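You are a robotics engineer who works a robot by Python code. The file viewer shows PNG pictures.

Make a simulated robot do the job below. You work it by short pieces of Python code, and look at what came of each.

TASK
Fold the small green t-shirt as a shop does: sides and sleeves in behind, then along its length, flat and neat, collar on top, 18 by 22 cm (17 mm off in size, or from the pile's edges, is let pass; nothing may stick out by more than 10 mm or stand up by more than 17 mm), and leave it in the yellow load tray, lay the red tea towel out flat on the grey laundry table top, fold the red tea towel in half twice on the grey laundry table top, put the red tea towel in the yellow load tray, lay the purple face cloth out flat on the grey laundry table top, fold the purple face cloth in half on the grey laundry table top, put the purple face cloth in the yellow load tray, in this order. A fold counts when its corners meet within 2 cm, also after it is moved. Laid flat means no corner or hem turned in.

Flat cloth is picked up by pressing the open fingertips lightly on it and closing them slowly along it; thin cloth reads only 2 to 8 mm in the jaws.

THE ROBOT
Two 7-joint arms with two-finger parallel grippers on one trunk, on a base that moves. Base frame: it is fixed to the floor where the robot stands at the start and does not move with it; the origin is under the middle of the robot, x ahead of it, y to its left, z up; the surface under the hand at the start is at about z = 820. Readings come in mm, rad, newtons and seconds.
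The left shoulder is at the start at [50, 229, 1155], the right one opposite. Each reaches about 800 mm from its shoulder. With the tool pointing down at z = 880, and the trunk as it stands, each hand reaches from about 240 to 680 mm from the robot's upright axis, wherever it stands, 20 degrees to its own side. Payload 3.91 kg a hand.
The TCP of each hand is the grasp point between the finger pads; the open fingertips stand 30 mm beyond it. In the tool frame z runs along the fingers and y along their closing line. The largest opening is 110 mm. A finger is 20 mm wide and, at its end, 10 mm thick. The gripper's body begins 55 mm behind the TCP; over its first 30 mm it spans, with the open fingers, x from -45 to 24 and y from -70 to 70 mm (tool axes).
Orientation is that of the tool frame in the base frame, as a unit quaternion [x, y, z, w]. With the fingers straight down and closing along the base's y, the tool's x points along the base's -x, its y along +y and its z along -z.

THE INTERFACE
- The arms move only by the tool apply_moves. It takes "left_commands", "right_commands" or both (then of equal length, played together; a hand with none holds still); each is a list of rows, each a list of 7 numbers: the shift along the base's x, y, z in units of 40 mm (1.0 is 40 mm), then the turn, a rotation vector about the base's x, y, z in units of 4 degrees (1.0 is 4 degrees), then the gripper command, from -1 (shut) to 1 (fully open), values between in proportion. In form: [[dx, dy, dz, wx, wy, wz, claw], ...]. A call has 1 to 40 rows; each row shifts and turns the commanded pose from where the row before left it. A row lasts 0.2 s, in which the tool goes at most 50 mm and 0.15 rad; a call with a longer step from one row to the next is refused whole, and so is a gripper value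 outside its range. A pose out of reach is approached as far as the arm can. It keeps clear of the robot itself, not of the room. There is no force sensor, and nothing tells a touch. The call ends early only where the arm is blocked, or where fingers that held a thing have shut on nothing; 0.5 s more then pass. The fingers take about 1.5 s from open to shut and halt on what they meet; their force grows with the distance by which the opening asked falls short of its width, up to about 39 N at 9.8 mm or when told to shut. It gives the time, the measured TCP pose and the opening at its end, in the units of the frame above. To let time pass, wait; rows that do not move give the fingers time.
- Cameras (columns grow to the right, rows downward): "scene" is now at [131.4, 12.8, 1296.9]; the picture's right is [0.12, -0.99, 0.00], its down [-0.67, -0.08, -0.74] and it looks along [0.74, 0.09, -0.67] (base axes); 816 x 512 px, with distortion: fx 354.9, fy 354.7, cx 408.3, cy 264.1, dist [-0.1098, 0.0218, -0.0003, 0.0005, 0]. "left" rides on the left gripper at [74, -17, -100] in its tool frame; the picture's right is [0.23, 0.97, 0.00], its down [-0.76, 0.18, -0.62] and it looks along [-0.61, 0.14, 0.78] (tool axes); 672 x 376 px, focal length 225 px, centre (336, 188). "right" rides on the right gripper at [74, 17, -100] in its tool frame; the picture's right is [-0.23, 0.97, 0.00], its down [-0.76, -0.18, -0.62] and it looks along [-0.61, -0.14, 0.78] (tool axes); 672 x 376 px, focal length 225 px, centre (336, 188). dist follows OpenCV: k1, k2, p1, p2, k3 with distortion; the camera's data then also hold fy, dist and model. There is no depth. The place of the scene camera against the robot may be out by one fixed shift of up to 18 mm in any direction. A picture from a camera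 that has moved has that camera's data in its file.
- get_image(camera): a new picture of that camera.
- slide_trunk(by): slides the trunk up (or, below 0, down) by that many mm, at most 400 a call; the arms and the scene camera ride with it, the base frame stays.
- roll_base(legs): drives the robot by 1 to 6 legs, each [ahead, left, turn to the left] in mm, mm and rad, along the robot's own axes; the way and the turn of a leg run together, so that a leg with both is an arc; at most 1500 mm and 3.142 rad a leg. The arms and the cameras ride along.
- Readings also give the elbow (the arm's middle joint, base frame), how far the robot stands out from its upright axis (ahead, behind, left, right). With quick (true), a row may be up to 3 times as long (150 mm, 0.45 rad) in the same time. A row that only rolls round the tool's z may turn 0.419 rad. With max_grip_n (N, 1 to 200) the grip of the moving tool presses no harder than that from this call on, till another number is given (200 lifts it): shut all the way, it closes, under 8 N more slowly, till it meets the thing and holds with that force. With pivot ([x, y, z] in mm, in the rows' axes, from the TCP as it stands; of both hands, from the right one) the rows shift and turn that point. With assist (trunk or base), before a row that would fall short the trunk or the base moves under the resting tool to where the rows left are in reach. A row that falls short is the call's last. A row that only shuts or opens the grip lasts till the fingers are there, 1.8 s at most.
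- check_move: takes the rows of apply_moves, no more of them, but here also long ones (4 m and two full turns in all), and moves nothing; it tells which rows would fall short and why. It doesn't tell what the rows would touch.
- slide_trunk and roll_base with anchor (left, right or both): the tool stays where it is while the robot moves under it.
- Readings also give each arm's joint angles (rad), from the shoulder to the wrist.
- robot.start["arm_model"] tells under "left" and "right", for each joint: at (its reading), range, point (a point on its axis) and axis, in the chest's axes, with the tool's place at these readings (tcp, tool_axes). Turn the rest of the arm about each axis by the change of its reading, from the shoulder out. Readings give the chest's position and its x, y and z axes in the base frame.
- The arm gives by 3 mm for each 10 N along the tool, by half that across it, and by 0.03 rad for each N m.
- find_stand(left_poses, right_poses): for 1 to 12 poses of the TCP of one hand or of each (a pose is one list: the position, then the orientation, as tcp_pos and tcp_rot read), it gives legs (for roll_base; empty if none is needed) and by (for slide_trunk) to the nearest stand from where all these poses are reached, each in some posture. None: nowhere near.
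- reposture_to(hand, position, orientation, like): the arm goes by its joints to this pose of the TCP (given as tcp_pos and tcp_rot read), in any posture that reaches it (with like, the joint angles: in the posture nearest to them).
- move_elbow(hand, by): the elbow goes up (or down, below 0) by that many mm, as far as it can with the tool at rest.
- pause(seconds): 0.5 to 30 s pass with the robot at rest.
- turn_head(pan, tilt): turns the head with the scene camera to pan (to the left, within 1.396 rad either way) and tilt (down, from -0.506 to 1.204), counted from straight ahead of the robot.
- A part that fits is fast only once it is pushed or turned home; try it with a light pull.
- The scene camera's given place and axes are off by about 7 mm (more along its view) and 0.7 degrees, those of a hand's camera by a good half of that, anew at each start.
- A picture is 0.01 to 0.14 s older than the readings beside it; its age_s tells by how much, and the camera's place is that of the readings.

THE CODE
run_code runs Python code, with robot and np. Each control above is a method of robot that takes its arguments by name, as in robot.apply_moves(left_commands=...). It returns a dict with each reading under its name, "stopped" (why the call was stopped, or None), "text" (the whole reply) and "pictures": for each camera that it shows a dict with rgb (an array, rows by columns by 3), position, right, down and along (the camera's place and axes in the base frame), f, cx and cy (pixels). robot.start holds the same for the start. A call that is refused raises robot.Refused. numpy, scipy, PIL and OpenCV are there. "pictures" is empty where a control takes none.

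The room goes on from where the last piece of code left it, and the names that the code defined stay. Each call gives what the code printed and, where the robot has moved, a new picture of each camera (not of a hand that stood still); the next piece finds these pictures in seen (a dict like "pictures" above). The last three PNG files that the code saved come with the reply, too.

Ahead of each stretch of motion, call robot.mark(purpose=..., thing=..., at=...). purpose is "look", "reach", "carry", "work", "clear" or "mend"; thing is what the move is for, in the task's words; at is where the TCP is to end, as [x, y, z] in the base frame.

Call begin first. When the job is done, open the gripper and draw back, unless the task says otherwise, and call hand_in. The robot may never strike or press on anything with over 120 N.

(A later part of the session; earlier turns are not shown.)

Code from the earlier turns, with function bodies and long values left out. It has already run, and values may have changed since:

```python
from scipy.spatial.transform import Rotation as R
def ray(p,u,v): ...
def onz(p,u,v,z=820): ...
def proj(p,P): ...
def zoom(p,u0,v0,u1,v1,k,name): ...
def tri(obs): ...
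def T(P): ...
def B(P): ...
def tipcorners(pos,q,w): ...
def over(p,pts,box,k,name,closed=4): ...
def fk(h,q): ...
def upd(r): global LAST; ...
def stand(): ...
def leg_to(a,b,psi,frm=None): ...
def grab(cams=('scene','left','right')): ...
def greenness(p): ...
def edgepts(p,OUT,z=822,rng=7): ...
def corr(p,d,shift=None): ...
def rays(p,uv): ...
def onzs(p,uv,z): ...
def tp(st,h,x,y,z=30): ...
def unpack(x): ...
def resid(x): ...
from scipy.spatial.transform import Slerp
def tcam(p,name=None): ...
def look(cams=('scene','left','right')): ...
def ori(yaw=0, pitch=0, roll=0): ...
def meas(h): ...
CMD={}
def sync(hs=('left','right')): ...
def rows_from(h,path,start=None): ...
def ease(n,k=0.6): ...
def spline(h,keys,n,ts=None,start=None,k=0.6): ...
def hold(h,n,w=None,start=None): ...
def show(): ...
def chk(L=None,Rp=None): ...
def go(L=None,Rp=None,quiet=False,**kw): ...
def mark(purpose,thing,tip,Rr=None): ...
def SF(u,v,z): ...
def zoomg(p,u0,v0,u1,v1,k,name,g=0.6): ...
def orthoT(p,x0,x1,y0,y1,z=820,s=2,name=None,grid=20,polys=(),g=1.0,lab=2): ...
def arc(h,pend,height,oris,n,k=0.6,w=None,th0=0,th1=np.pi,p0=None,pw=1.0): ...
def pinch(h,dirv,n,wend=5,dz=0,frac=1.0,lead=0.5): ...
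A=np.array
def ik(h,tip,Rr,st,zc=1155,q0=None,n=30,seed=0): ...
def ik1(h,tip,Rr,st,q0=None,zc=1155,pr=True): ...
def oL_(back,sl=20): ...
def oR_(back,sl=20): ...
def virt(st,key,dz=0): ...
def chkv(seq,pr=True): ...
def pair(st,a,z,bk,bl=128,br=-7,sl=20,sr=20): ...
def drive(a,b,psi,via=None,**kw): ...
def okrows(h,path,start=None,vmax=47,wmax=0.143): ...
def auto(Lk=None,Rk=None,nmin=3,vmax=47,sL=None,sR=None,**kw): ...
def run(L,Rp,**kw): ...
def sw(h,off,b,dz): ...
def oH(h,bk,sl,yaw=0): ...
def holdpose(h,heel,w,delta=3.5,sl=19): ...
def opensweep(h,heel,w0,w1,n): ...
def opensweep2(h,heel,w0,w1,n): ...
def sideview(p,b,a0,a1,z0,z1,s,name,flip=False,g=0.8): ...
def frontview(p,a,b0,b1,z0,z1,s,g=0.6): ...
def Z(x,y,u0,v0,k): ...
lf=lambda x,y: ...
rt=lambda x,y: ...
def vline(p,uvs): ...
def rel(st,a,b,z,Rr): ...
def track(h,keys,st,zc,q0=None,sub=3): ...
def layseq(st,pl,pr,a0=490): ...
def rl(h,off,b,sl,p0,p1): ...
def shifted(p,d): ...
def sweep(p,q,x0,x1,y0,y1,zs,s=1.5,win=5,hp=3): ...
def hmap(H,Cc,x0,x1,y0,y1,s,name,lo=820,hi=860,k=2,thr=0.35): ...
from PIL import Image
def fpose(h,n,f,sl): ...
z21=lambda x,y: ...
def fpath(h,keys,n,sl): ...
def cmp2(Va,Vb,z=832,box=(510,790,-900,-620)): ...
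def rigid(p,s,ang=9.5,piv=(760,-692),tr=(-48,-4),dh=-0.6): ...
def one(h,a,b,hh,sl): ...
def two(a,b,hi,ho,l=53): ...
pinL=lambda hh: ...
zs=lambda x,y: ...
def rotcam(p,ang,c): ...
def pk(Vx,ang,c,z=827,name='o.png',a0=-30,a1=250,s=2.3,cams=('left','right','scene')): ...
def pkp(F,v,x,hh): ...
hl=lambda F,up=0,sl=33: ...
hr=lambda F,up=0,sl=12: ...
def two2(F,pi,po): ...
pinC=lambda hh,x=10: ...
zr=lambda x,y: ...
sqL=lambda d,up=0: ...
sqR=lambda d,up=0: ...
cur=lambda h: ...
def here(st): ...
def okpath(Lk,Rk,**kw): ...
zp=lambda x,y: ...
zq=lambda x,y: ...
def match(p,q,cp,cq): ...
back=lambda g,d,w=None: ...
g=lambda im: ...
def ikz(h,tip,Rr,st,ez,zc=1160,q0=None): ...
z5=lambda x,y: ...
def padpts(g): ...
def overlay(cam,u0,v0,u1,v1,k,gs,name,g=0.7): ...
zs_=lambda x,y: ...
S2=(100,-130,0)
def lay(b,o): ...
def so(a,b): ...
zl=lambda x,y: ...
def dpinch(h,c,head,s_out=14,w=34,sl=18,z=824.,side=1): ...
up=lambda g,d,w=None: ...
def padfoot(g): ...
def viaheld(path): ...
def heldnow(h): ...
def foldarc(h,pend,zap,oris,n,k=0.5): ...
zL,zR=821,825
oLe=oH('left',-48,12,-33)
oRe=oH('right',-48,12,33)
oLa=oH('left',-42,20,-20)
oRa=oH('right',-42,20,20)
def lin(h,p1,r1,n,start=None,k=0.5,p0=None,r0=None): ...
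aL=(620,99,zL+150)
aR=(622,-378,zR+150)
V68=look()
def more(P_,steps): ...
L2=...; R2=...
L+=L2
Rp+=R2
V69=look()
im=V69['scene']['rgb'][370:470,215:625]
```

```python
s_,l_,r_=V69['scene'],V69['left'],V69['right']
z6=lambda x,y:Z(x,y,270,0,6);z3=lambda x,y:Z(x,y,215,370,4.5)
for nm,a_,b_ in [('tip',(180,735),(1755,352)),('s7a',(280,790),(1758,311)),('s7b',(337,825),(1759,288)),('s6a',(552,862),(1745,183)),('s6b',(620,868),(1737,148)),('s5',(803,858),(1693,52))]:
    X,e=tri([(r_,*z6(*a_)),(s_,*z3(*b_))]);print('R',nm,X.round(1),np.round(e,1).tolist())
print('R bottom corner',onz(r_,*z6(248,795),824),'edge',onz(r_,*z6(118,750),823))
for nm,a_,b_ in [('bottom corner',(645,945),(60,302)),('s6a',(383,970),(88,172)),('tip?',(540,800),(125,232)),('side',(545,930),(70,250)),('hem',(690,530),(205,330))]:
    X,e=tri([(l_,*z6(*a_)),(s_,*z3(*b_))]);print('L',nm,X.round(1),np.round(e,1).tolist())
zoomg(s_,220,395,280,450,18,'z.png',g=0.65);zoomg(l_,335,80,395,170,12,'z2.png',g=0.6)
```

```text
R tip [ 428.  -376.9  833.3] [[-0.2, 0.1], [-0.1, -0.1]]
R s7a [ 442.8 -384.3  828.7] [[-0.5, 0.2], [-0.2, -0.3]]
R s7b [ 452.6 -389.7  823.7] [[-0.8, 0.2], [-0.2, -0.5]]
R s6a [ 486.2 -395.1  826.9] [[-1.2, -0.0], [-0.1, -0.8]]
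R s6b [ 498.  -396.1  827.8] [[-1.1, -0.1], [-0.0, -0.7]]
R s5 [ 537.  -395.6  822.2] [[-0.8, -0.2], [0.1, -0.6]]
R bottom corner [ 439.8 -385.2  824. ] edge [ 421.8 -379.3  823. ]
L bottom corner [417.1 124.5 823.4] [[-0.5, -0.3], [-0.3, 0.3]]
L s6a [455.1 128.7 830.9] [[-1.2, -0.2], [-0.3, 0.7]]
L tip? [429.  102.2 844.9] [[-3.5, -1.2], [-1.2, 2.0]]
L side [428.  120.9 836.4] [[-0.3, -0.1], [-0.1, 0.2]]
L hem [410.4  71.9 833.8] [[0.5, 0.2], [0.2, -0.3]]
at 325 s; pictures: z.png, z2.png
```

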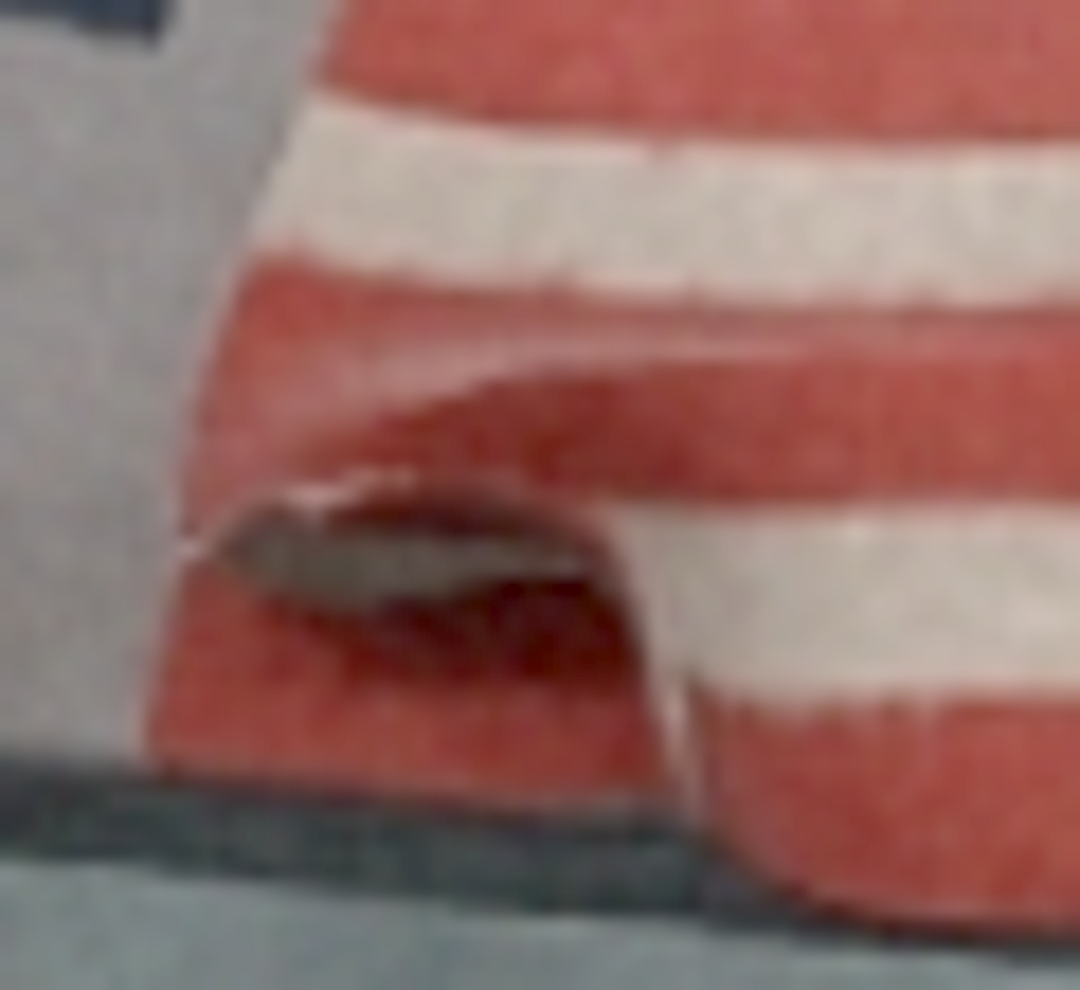

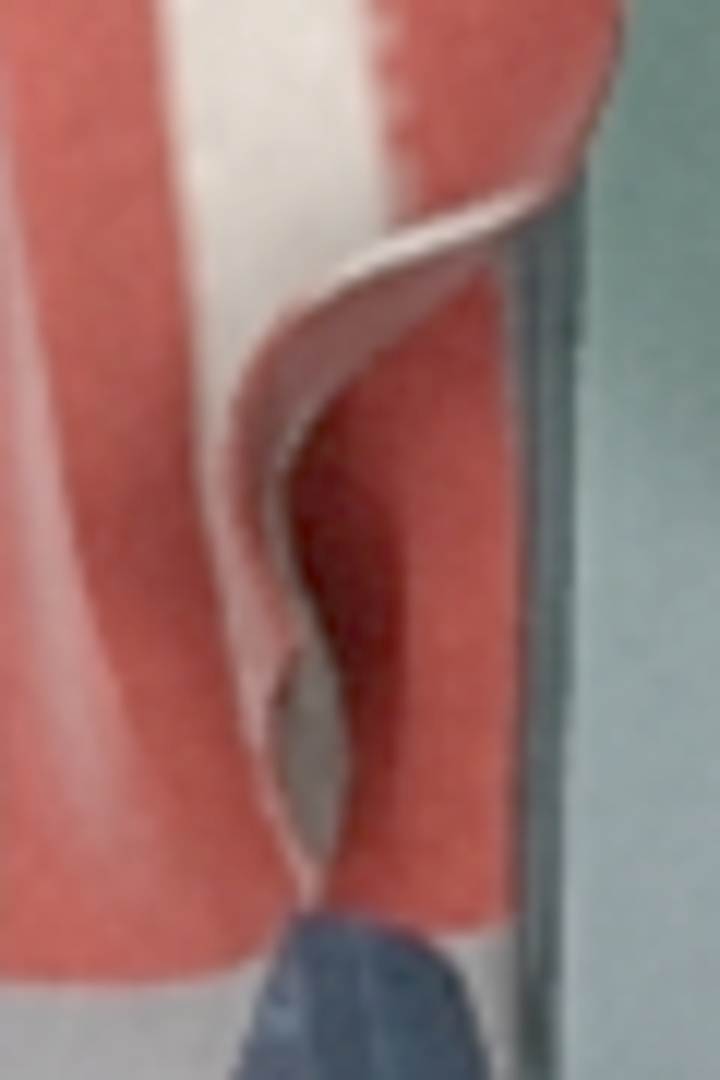

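```python
zl2=lambda x,y:Z(x,y,335,80,12);zs2=lambda x,y:Z(x,y,220,395,18)
for nm,a_,b_ in [('tip',(302,645),(320,522)),('tip b',(272,705),(275,497)),('tip c',(302,645),(385,478)),('side s7',(315,900),(200,555)),('hem1',(235,420),(590,520)),('hem2',(340,280),(650,640)),('hem3',(540,190),(700,820))]:
    X,e=tri([(l_,*zl2(*a_)),(s_,*zs2(*b_))]);print('L',nm,X.round(1),np.round(e,1).tolist())
for h,g in(('left',((428,104,836),oH('left',-26,25,-8))),('right',((447,-368,831),oH('right',-45,0,35)))):
    print(h,[ikz(h,g[0],g[1],S2,ez)[0][3:6].round(2).tolist() for ez in(1000,1060,1120)])
    print(h,[ikz(h,A(g[0])-g[1].apply([0,0,28]),g[1],S2,ez)[0][3:6].round(2).tolist() for ez in(1000,1060,1120)])
```

```text
L tip [424.  102.8 853.2] [[-0.3, -0.1], [-0.1, 0.1]]
L tip b [425.3 106.3 854.2] [[0.1, 0.0], [0.0, -0.0]]
L tip c [427.7 102.4 848.1] [[-3.2, -1.1], [-1.1, 1.8]]
L side s7 [428.4 121.2 834.3] [[-0.5, -0.2], [-0.2, 0.3]]
L hem1 [432.7  89.8 838.7] [[-0.3, -0.1], [-0.1, 0.2]]
L hem2 [425.1  81.8 838.5] [[0.8, 0.2], [0.2, -0.5]]
L hem3 [414.6  76.6 831.4] [[0.2, 0.1], [0.1, -0.1]]
left [[2.35, -1.98, 1.09], [2.35, -1.95, 0.86], [2.35, -1.95, 0.63]]
left [[2.39, -1.9, 1.17], [2.39, -1.86, 0.94], [2.39, -1.83, 0.72]]
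right [[2.39, -2.32, 0.79], [2.39, -2.47, 0.6], [2.39, -2.79, 0.46]]
right [[2.45, -2.21, 0.86], [2.45, -2.31, 0.65], [2.45, -2.55, 0.47]]
at 325 s; pictures: none, as the robot has not moved
```

```python
RgR=oH('right',-45,0,35);nR=RgR.apply([0,1,0]);nR*=np.sign(nR[2]);hd=A([np.cos(np.radians(35)),np.sin(np.radians(35)),0])
gRt=lambda t,w=16,z=834.:(A([428,-377.,z])+t*hd+nR*w/2,RgR,w)
gL=(A([430.,100.5,835]),oH('left',-20,20,-5),19)
mark('mend','red tea towel',gRt(19)[0],RgR)
L,Rp=auto([back(gL,24)],[((424,-390,862),oH('right',-38,5,28),18),gRt(-9,16,835)],nmin=5)
run(L,Rp)
V70=look()
overlay(V70['left'],270,80,410,210,7,[gL],'z.png');overlay(V70['right'],260,70,400,200,7,[gRt(19)],'z2.png')
```

```text
every row is in reach
left tip [423.5 110.6 856.5] err [0.4 1.3 0.4] rot err 0.3 w 18.7 elbow [ 171.  406. 1146.] q [1.06, 1.57, -1.52, 2.43, -1.94, 0.78, -0.8]
right tip [ 426.2 -378.2  840.7] err [0.9 0.7 0. ] rot err 0.3 w 17.6 elbow [  38. -614. 1013.] q [-0.78, 0.93, 0.26, 2.47, -2.28, 0.78, -1.64]
t 326.3 stand [102.279, -130.617, -0.003] chest z 1154.4
at 326 s; pictures: scene, right, left, z.png, z2.png
```

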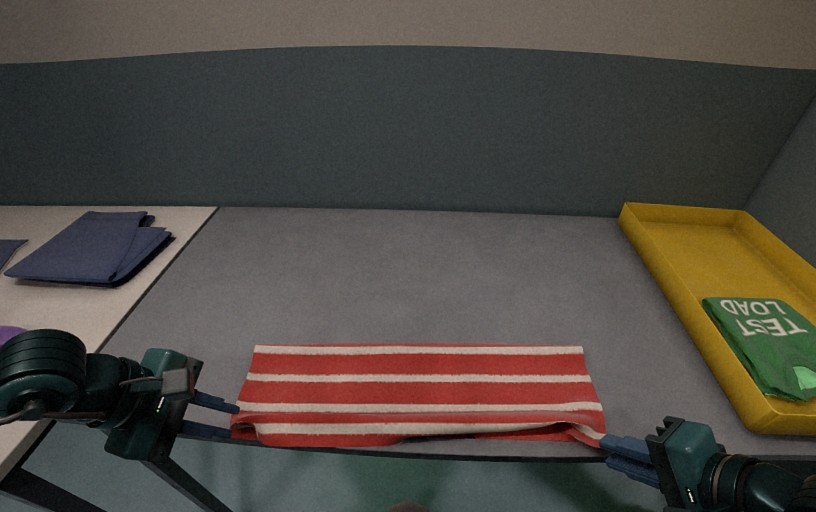

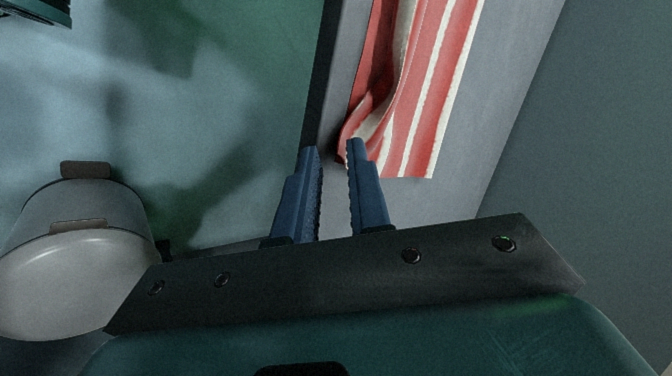

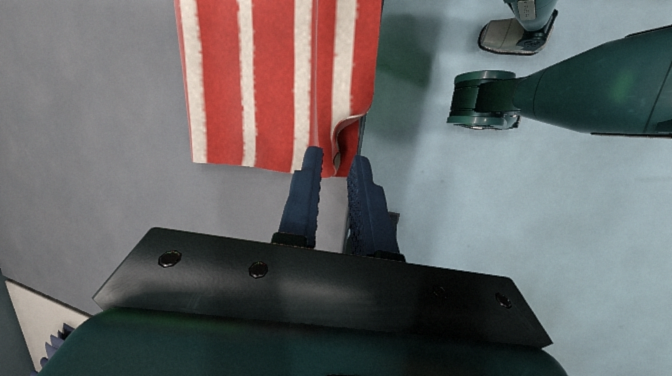

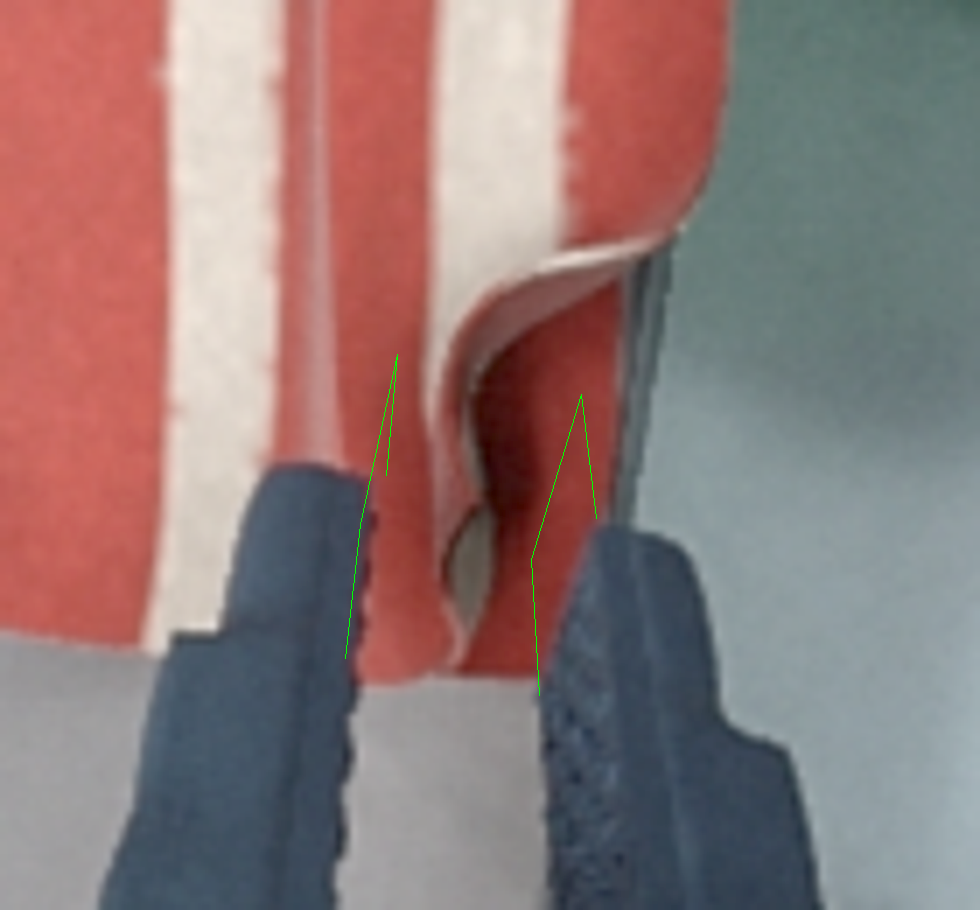

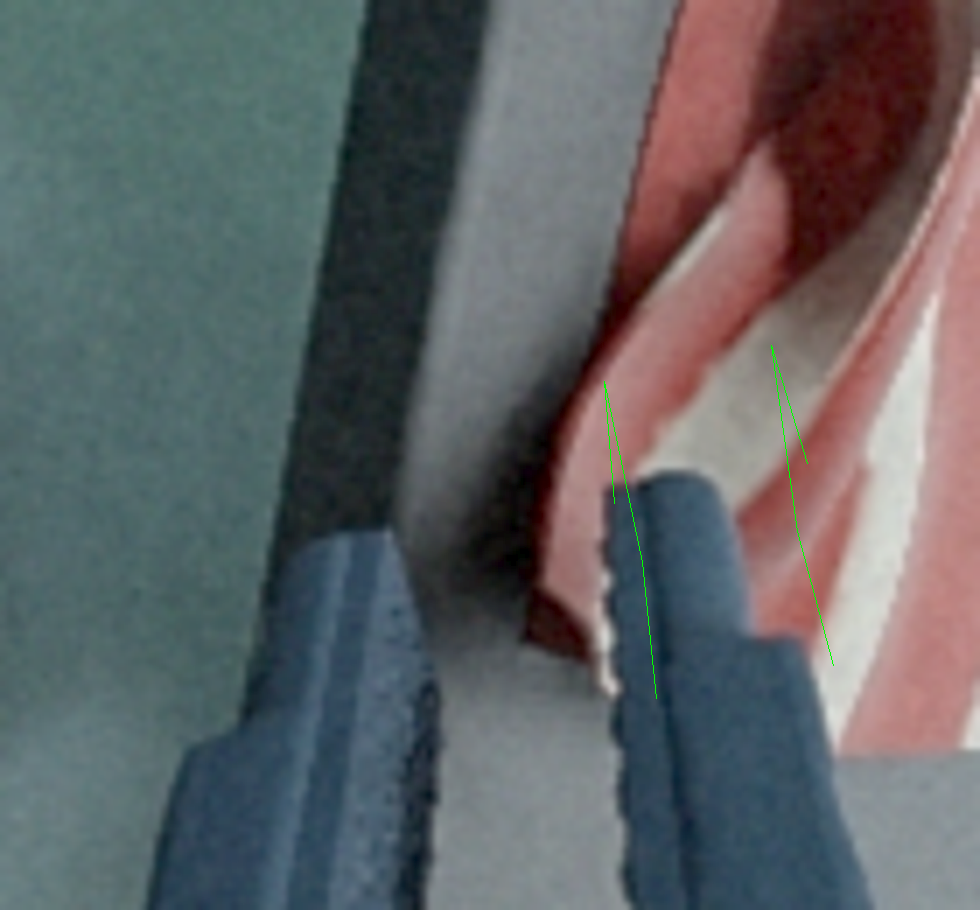

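```python
r2=V70['right'];z7=lambda x,y:Z(x,y,260,70,7)
Xt,e=tri([(r_,*z6(180,735)),(r2,*z7(535,588))]);print('tip',Xt.round(1),np.round(e,1).tolist())
Xb,e=tri([(r_,*z6(248,795)),(r2,*z7(522,641))]);print('bottom',Xb.round(1),np.round(e,1).tolist())
Xs,e=tri([(r_,*z6(280,790)),(r2,*z7(598,680))]);print('s7a',Xs.round(1),np.round(e,1).tolist())
Xl,e=tri([(l_,*zl2(302,645)),(V70['left'],*Z(485,503,270,80,7))]);print('ltip',Xl.round(1),np.round(e,1).tolist(),gL[1].inv().apply(Xl-gL[0]).round(1))
```

```text
tip [ 426.3 -376.9  842. ] [[-0.0, 0.4], [0.1, -0.4]]
bottom [ 438.2 -384.5  830.2] [[0.0, -0.3], [-0.1, 0.4]]
s7a [ 439.7 -384.5  840.2] [[-0.2, 1.4], [0.5, -1.5]]
ltip [425.  103.  847.4] [[0.6, -0.3], [-0.7, 0.3]] [  2.6   0.7 -13.3]
at 326 s; pictures: none, as the robot has not moved
```

```python
gL=(A([430.5,99.5,833.]),gL[1],18)
gR=gRt(20,16,836.5)
L,Rp=auto([gL],[gRt(0,16,835.5),gR],nmin=4,ts=None)
L+=[(gL[0],gL[1],w) for w in(0,0,0)];Rp+=[(gR[0]-nR*d,RgR,0) for d in(2,3,3)]
run(L,Rp)
V71=look()
Image.fromarray(np.hstack([np.array(Image.fromarray(V71[k]['rgb'][60:220,250:420]).resize((850,800),Image.BICUBIC)) for k in('left','right')])).save('z.png')
```

```text
every row is in reach
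left tip [430.5 100.4 832.9] err [-0.   0.9 -0.1] rot err 0.3 w 1.9 elbow [ 191.  402. 1131.] q [1.01, 1.49, -1.55, 2.38, -2.05, 0.76, -0.73]
right tip [ 448.  -362.7  839.6] err [ 0.7  0.8 -0.4] rot err 0.4 w 1.9 elbow [  67. -612.  991.] q [-0.58, 0.93, 0.09, 2.44, -2.34, 0.86, -1.57]
t 327.8 stand [102.279, -130.617, -0.003] chest z 1154.4
at 328 s; pictures: scene, right, left, z.png
```

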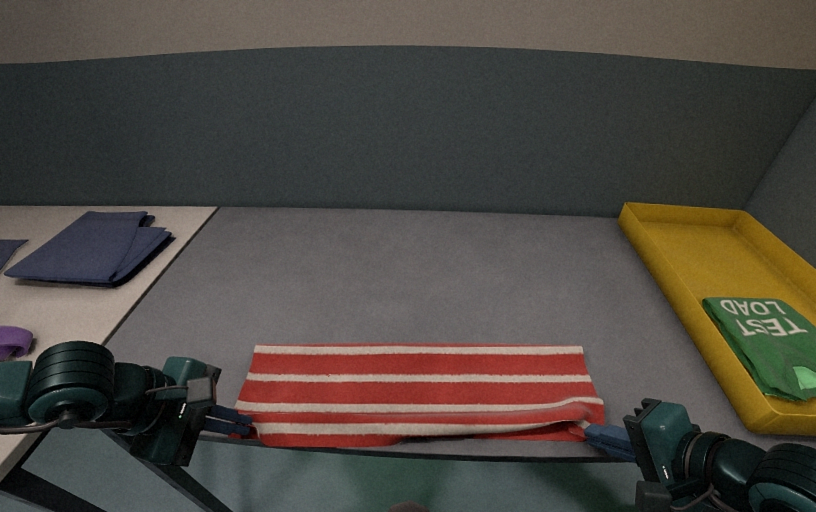

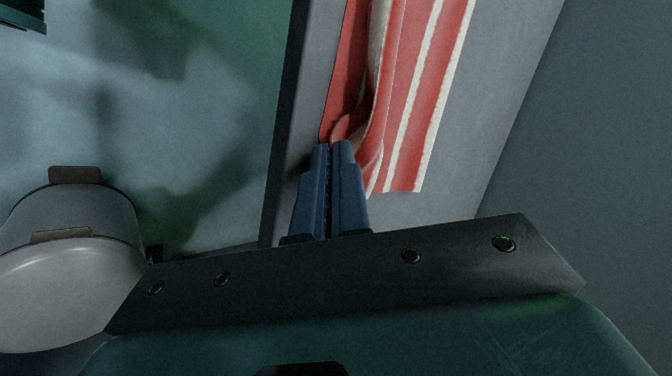

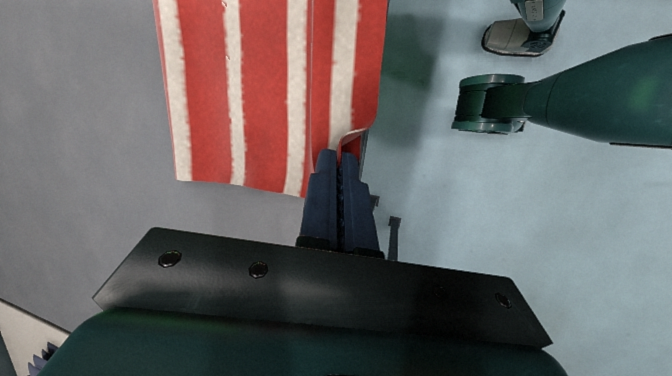

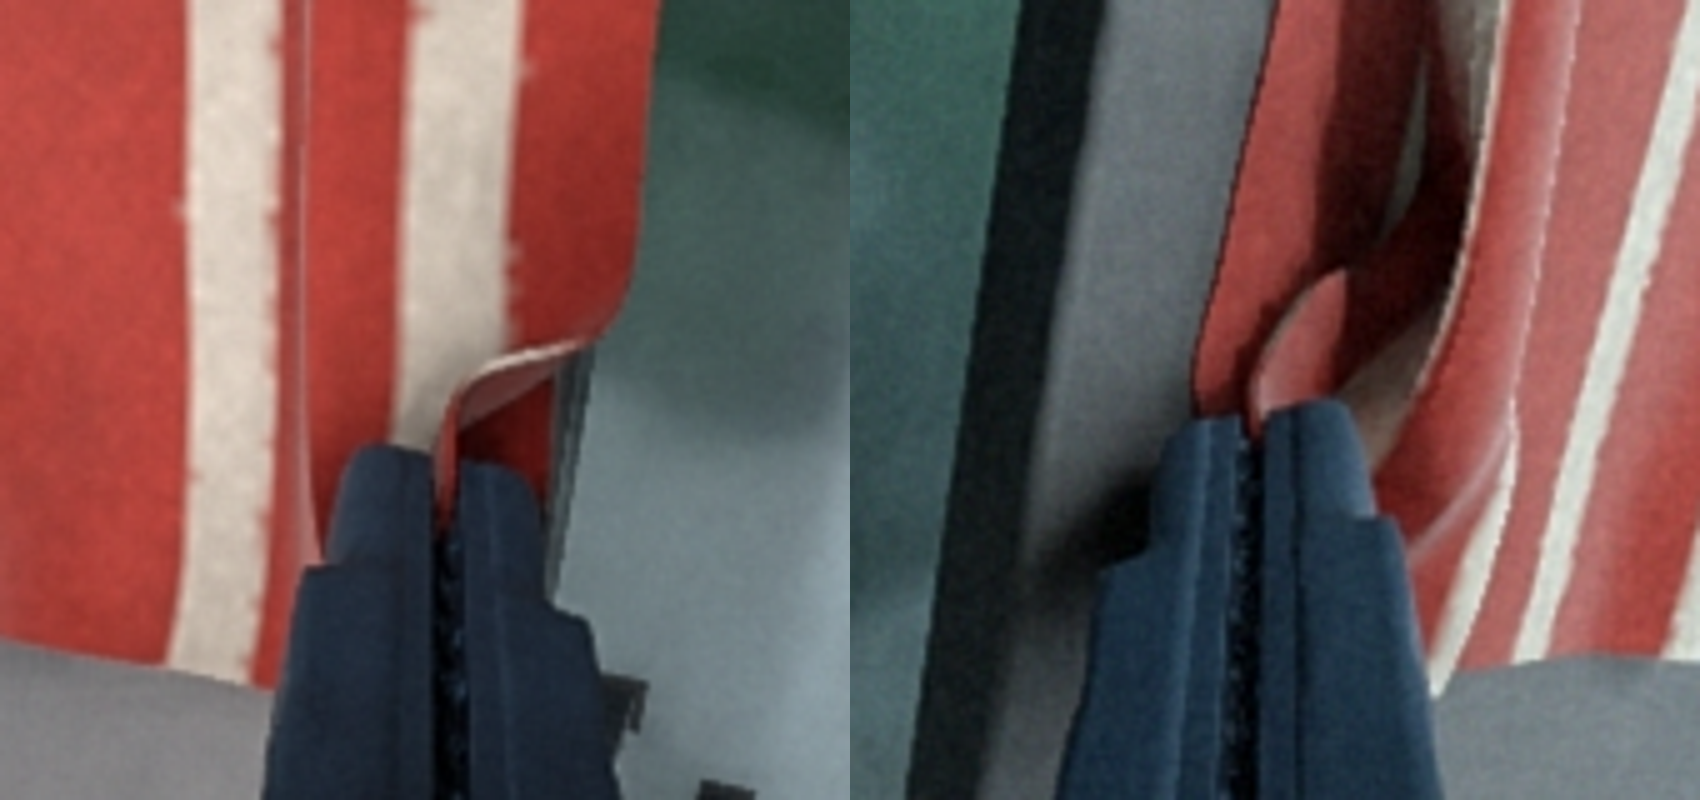

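```python
mark('mend','red tea towel',(650,-388,970))
oLa=oH('left',-32,32,-6);oRa=oH('right',-36,24,14)
L,Rp=auto([((500,109,905),oH('left',-26,27,-6),0),((575,111,962),oLa,0),((628,112,952),oLa,0)],[((520,-380,915),oH('right',-41,10,27),0),((598,-385,977),oRa,0),((650,-386,967),oRa,0)],nmin=10,ts=[0.38,0.75,1])
print([int(np.linalg.norm(a[0]-b[0])) for a,b in zip(L,Rp)])
run(L,Rp)
V72=look()
orthoT(V72['scene'],400,700,-480,220,z=821,s=2,name='o.png',g=0.7)
```

```text
[468, 475, 483, 489, 492, 495, 496, 497, 498, 498]
every row is in reach
left tip [627.3 112.3 952.5] err [-0.7  0.3  0.5] rot err 0.3 w 1.9 elbow [ 276.  379. 1126.] q [1.31, 1.22, -1.39, 1.78, -1.29, 0.84, -1.44]
right tip [ 650.5 -384.8  966.3] err [ 0.5  1.2 -0.7] rot err 0.3 w 1.9 elbow [ 300. -589. 1004.] q [0.69, 0.85, -0.37, 1.71, -1.77, 1.37, -1.51]
t 330.3 stand [102.279, -130.617, -0.003] chest z 1155.1
at 331 s; pictures: scene, right, left, o.png
```

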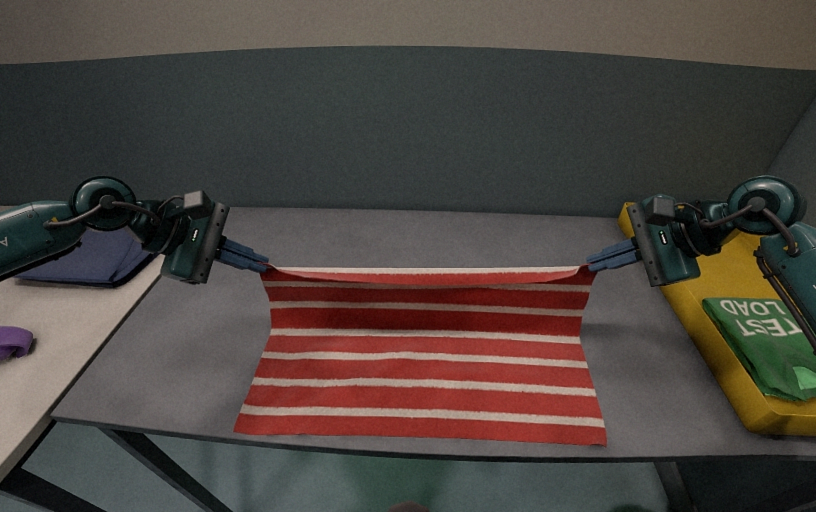

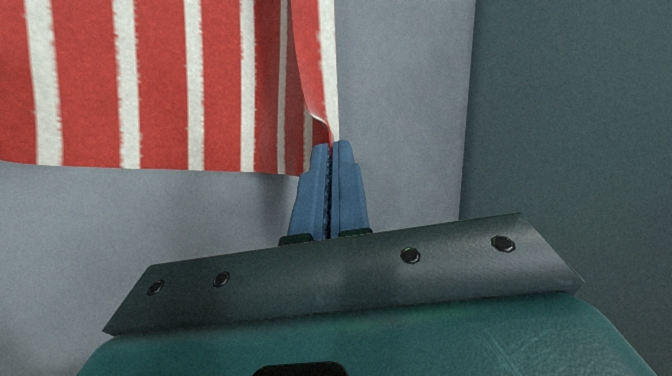

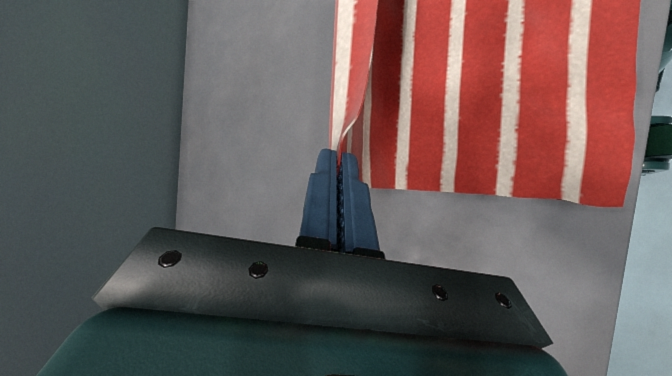

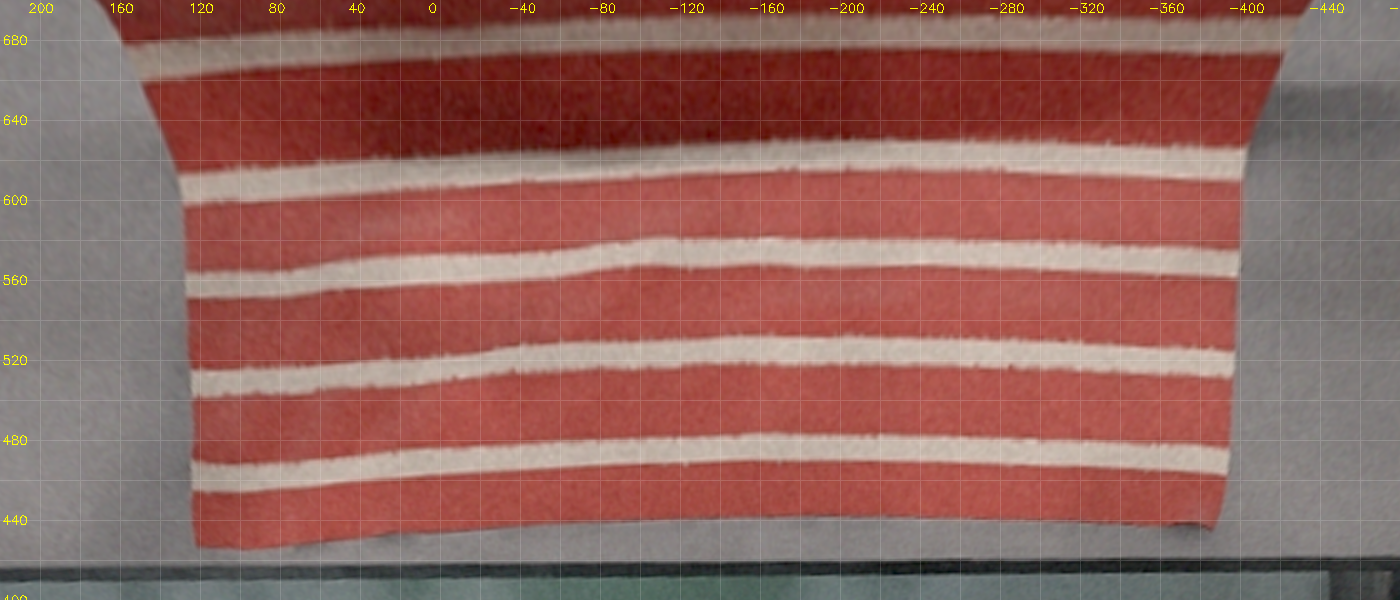

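```python
oLa=oH('left',-22,56,0);oRa=oH('right',-22,56,0)
L,Rp=auto([((606,114,975),oLa,0)],[((622,-386,988),oRa,0)],nmin=5)
run(L,Rp)
V73=look()
zoomg(V73['scene'],200,220,660,330,4,'z.png',g=0.7)
```

```text
every row is in reach
left tip [605.5 114.7 975.9] err [-0.5  0.7  0.9] rot err 0.2 w 1.9 elbow [ 271.  380. 1112.] q [1.17, 1.22, -1.26, 1.58, -0.74, 1.03, -1.76]
right tip [ 622.  -385.   987.9] err [-0.   1.  -0.1] rot err 0.2 w 1.9 elbow [ 296. -584.  992.] q [0.64, 0.81, -0.23, 1.5, -1.34, 1.51, -1.48]
t 332.2 stand [102.279, -130.617, -0.003] chest z 1155.0
at 333 s; pictures: scene, right, left, z.png
```

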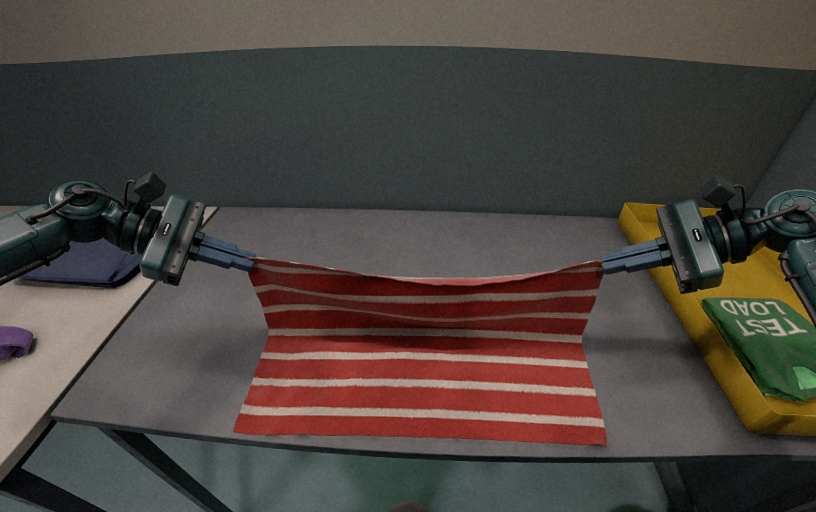

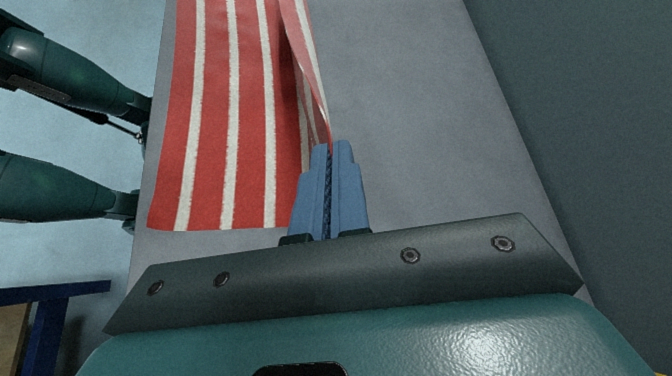

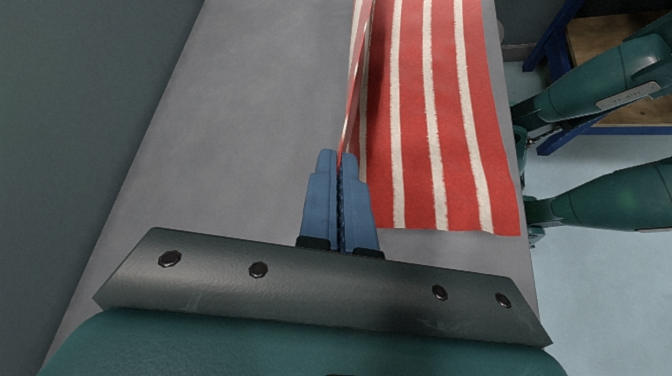

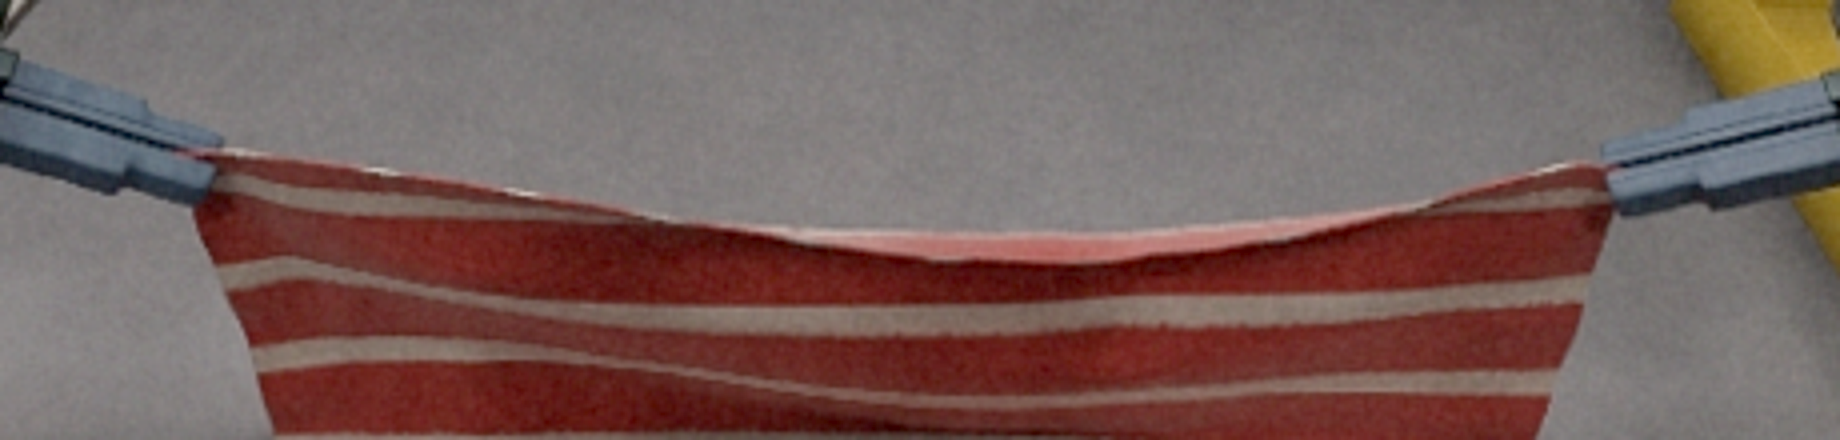

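```python
oLe=oH('left',-48,4,-54);oRe=oH('right',-48,4,54)
mark('work','red tea towel',(458,-392,838),oRe)
def mid(r0,r1,t): return Slerp([0,1],R.concatenate([r0,r1]))(t)
Lk=[((586,115,zL+145),mid(oLa,oLe,.15),0),((520,115,zL+79),mid(oLa,oLe,.6),0),((454,115,zL+14),oLe,0)]
Rk=[((592,-392,zR+145),mid(oRa,oRe,.15),0),((526,-392,zR+79),mid(oRa,oRe,.6),0),((460,-392,zR+14),oRe,0)]
L,Rp=auto(Lk,Rk,nmin=11,ts=[0.17,0.58,1])
for h,P_,ez in(('left',L,1110),('right',Rp,990)): print([ikz(h,p_,r_,S2,ez)[0][3:6].round(2).tolist() for p_,r_,w_ in P_[2::3]+P_[-1:]], ikz(h,*P_[-1][:2],S2,ez)[1][3].round())
run(L,Rp)
V74=look()
orthoT(V74['scene'],400,700,-480,220,z=823,s=2,name='o.png',g=0.7)
```

```text
[[1.71, -0.86, 0.97], [1.95, -1.04, 0.76], [2.11, -1.24, 0.55], [2.16, -1.34, 0.45]] [ 143.  406. 1110.]
[[1.66, -1.34, 1.44], [1.9, -1.41, 1.24], [2.07, -1.54, 1.07], [2.11, -1.59, 1.0]] [  86. -611.  990.]
every row is in reach
left tip [453.7 115.9 835.7] err [-0.3  0.9  0.7] rot err 0.2 w 1.9 elbow [ 166.  406. 1145.] q [0.77, 1.58, -1.44, 2.17, -1.1, 0.33, -2.59]
right tip [ 460.5 -391.2  838.4] err [ 0.5  0.8 -0.6] rot err 0.4 w 1.9 elbow [  85. -597.  962.] q [-0.43, 0.84, 0.24, 2.14, -1.66, 1.11, -2.38]
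t 335.3 stand [102.279, -130.617, -0.003] chest z 1154.7
at 335 s; pictures: scene, right, left, o.png
```

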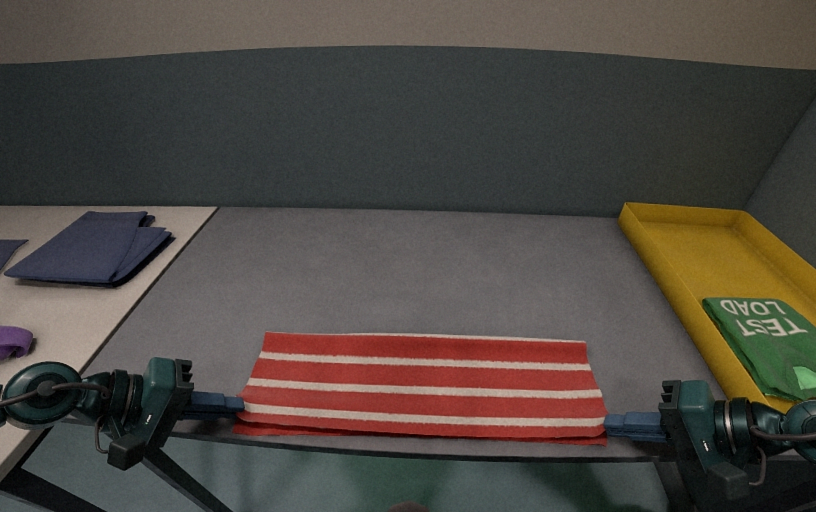

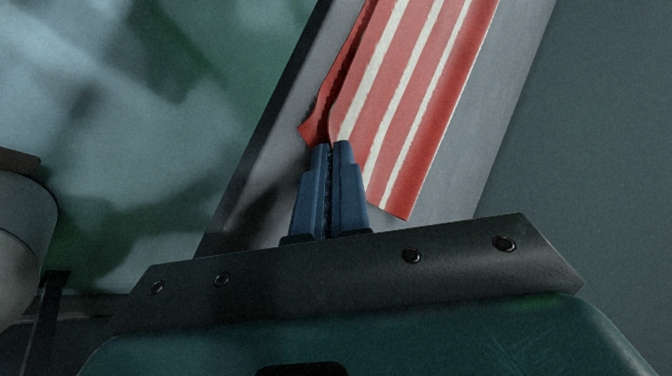

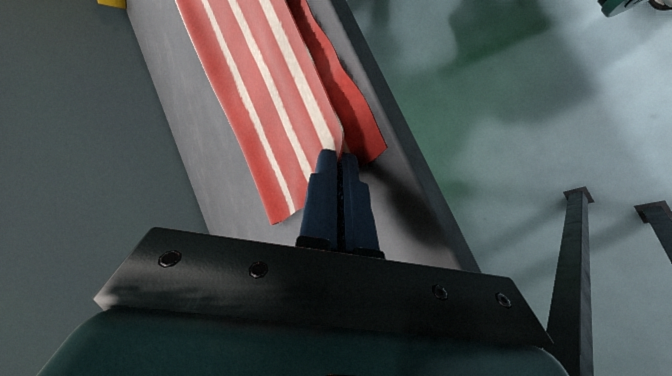

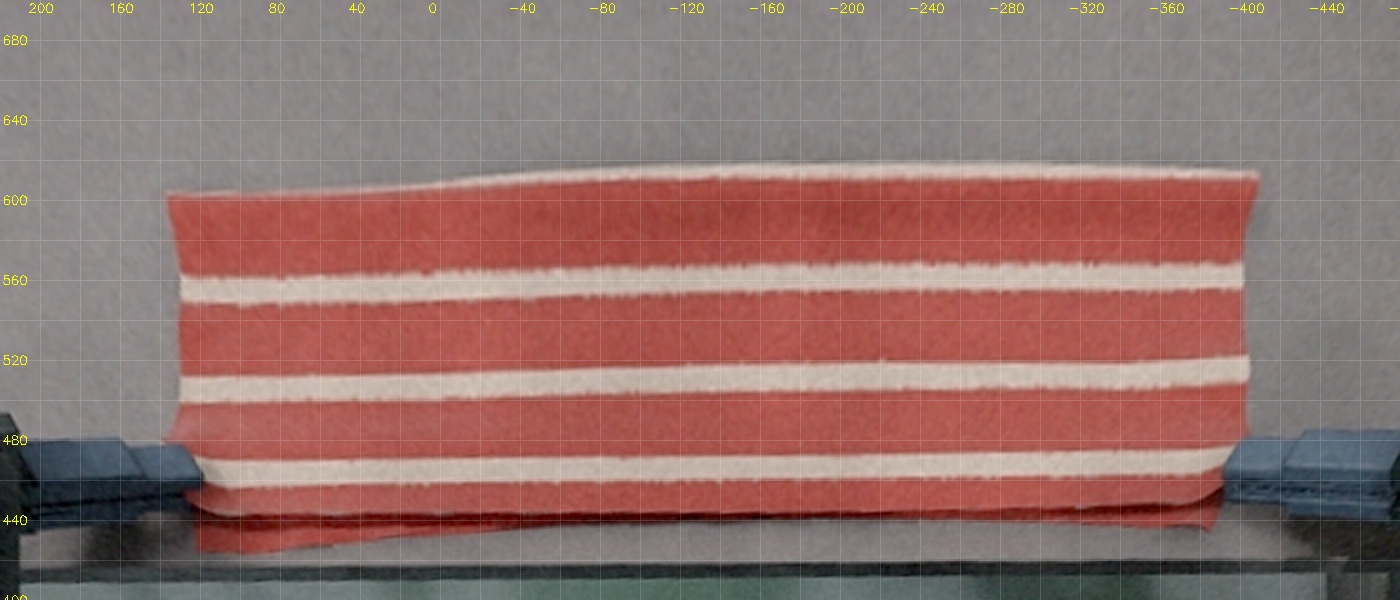

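```python
def rel(h,d0,w=14):
    p_,r_,_=CMD[h];f=r_.apply([0,0,1]);hz=A([f[0],f[1],0]);hz/=np.linalg.norm(hz);n=r_.apply([0,1,0]);n*=np.sign(n[2]);p1=p_+A(d0,float)
    return [(p_+A(d0)*0.6,r_,0),(p1,r_,0),(p1+n*2.5,r_,w),(p1+n*5-hz*2,r_,w),(p1+n*5-hz*14+[0,0,1],r_,w),(p1+n*5-hz*30+[0,0,8],r_,w+4)]
L=rel('left',(-6,0,-2));Rp=rel('right',(-3,0,-2))
mark('clear','red tea towel',(445,-425,890))
L2,R2=auto([((445,150,890),oH('left',-25,16,-25),26)],[((452,-425,893),oH('right',-25,16,25),26)],nmin=4,sL=L[-1],sR=Rp[-1])
L+=L2;Rp+=R2
run(L,Rp)
V75=look()
orthoT(V75['scene'],400,700,-480,220,z=823,s=2,name='o.png',g=0.7)
Image.fromarray(np.hstack([orthoT(V75['left'],405,625,10,160,z=823,s=4,g=0.8,grid=10),orthoT(V75['right'],405,625,-430,-280,z=827,s=4,g=0.8,grid=10)])).save('z.png')
```

```text
every row is in reach
left tip [444.9 151.6 890.7] err [-0.1  1.6  0.7] rot err 0.5 w 25.0 elbow [ 151.  406. 1171.] q [0.76, 1.66, -1.09, 2.29, -1.51, 0.81, -1.52]
right tip [ 451.8 -423.7  892.8] err [-0.2  1.3 -0.2] rot err 0.4 w 25.2 elbow [ 132. -646. 1032.] q [-0.31, 1.14, 0.27, 2.25, -1.68, 1.33, -1.56]
t 338.3 stand [102.279, -130.617, -0.003] chest z 1155.9
at 338 s; pictures: scene, right, left, o.png, z.png
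```

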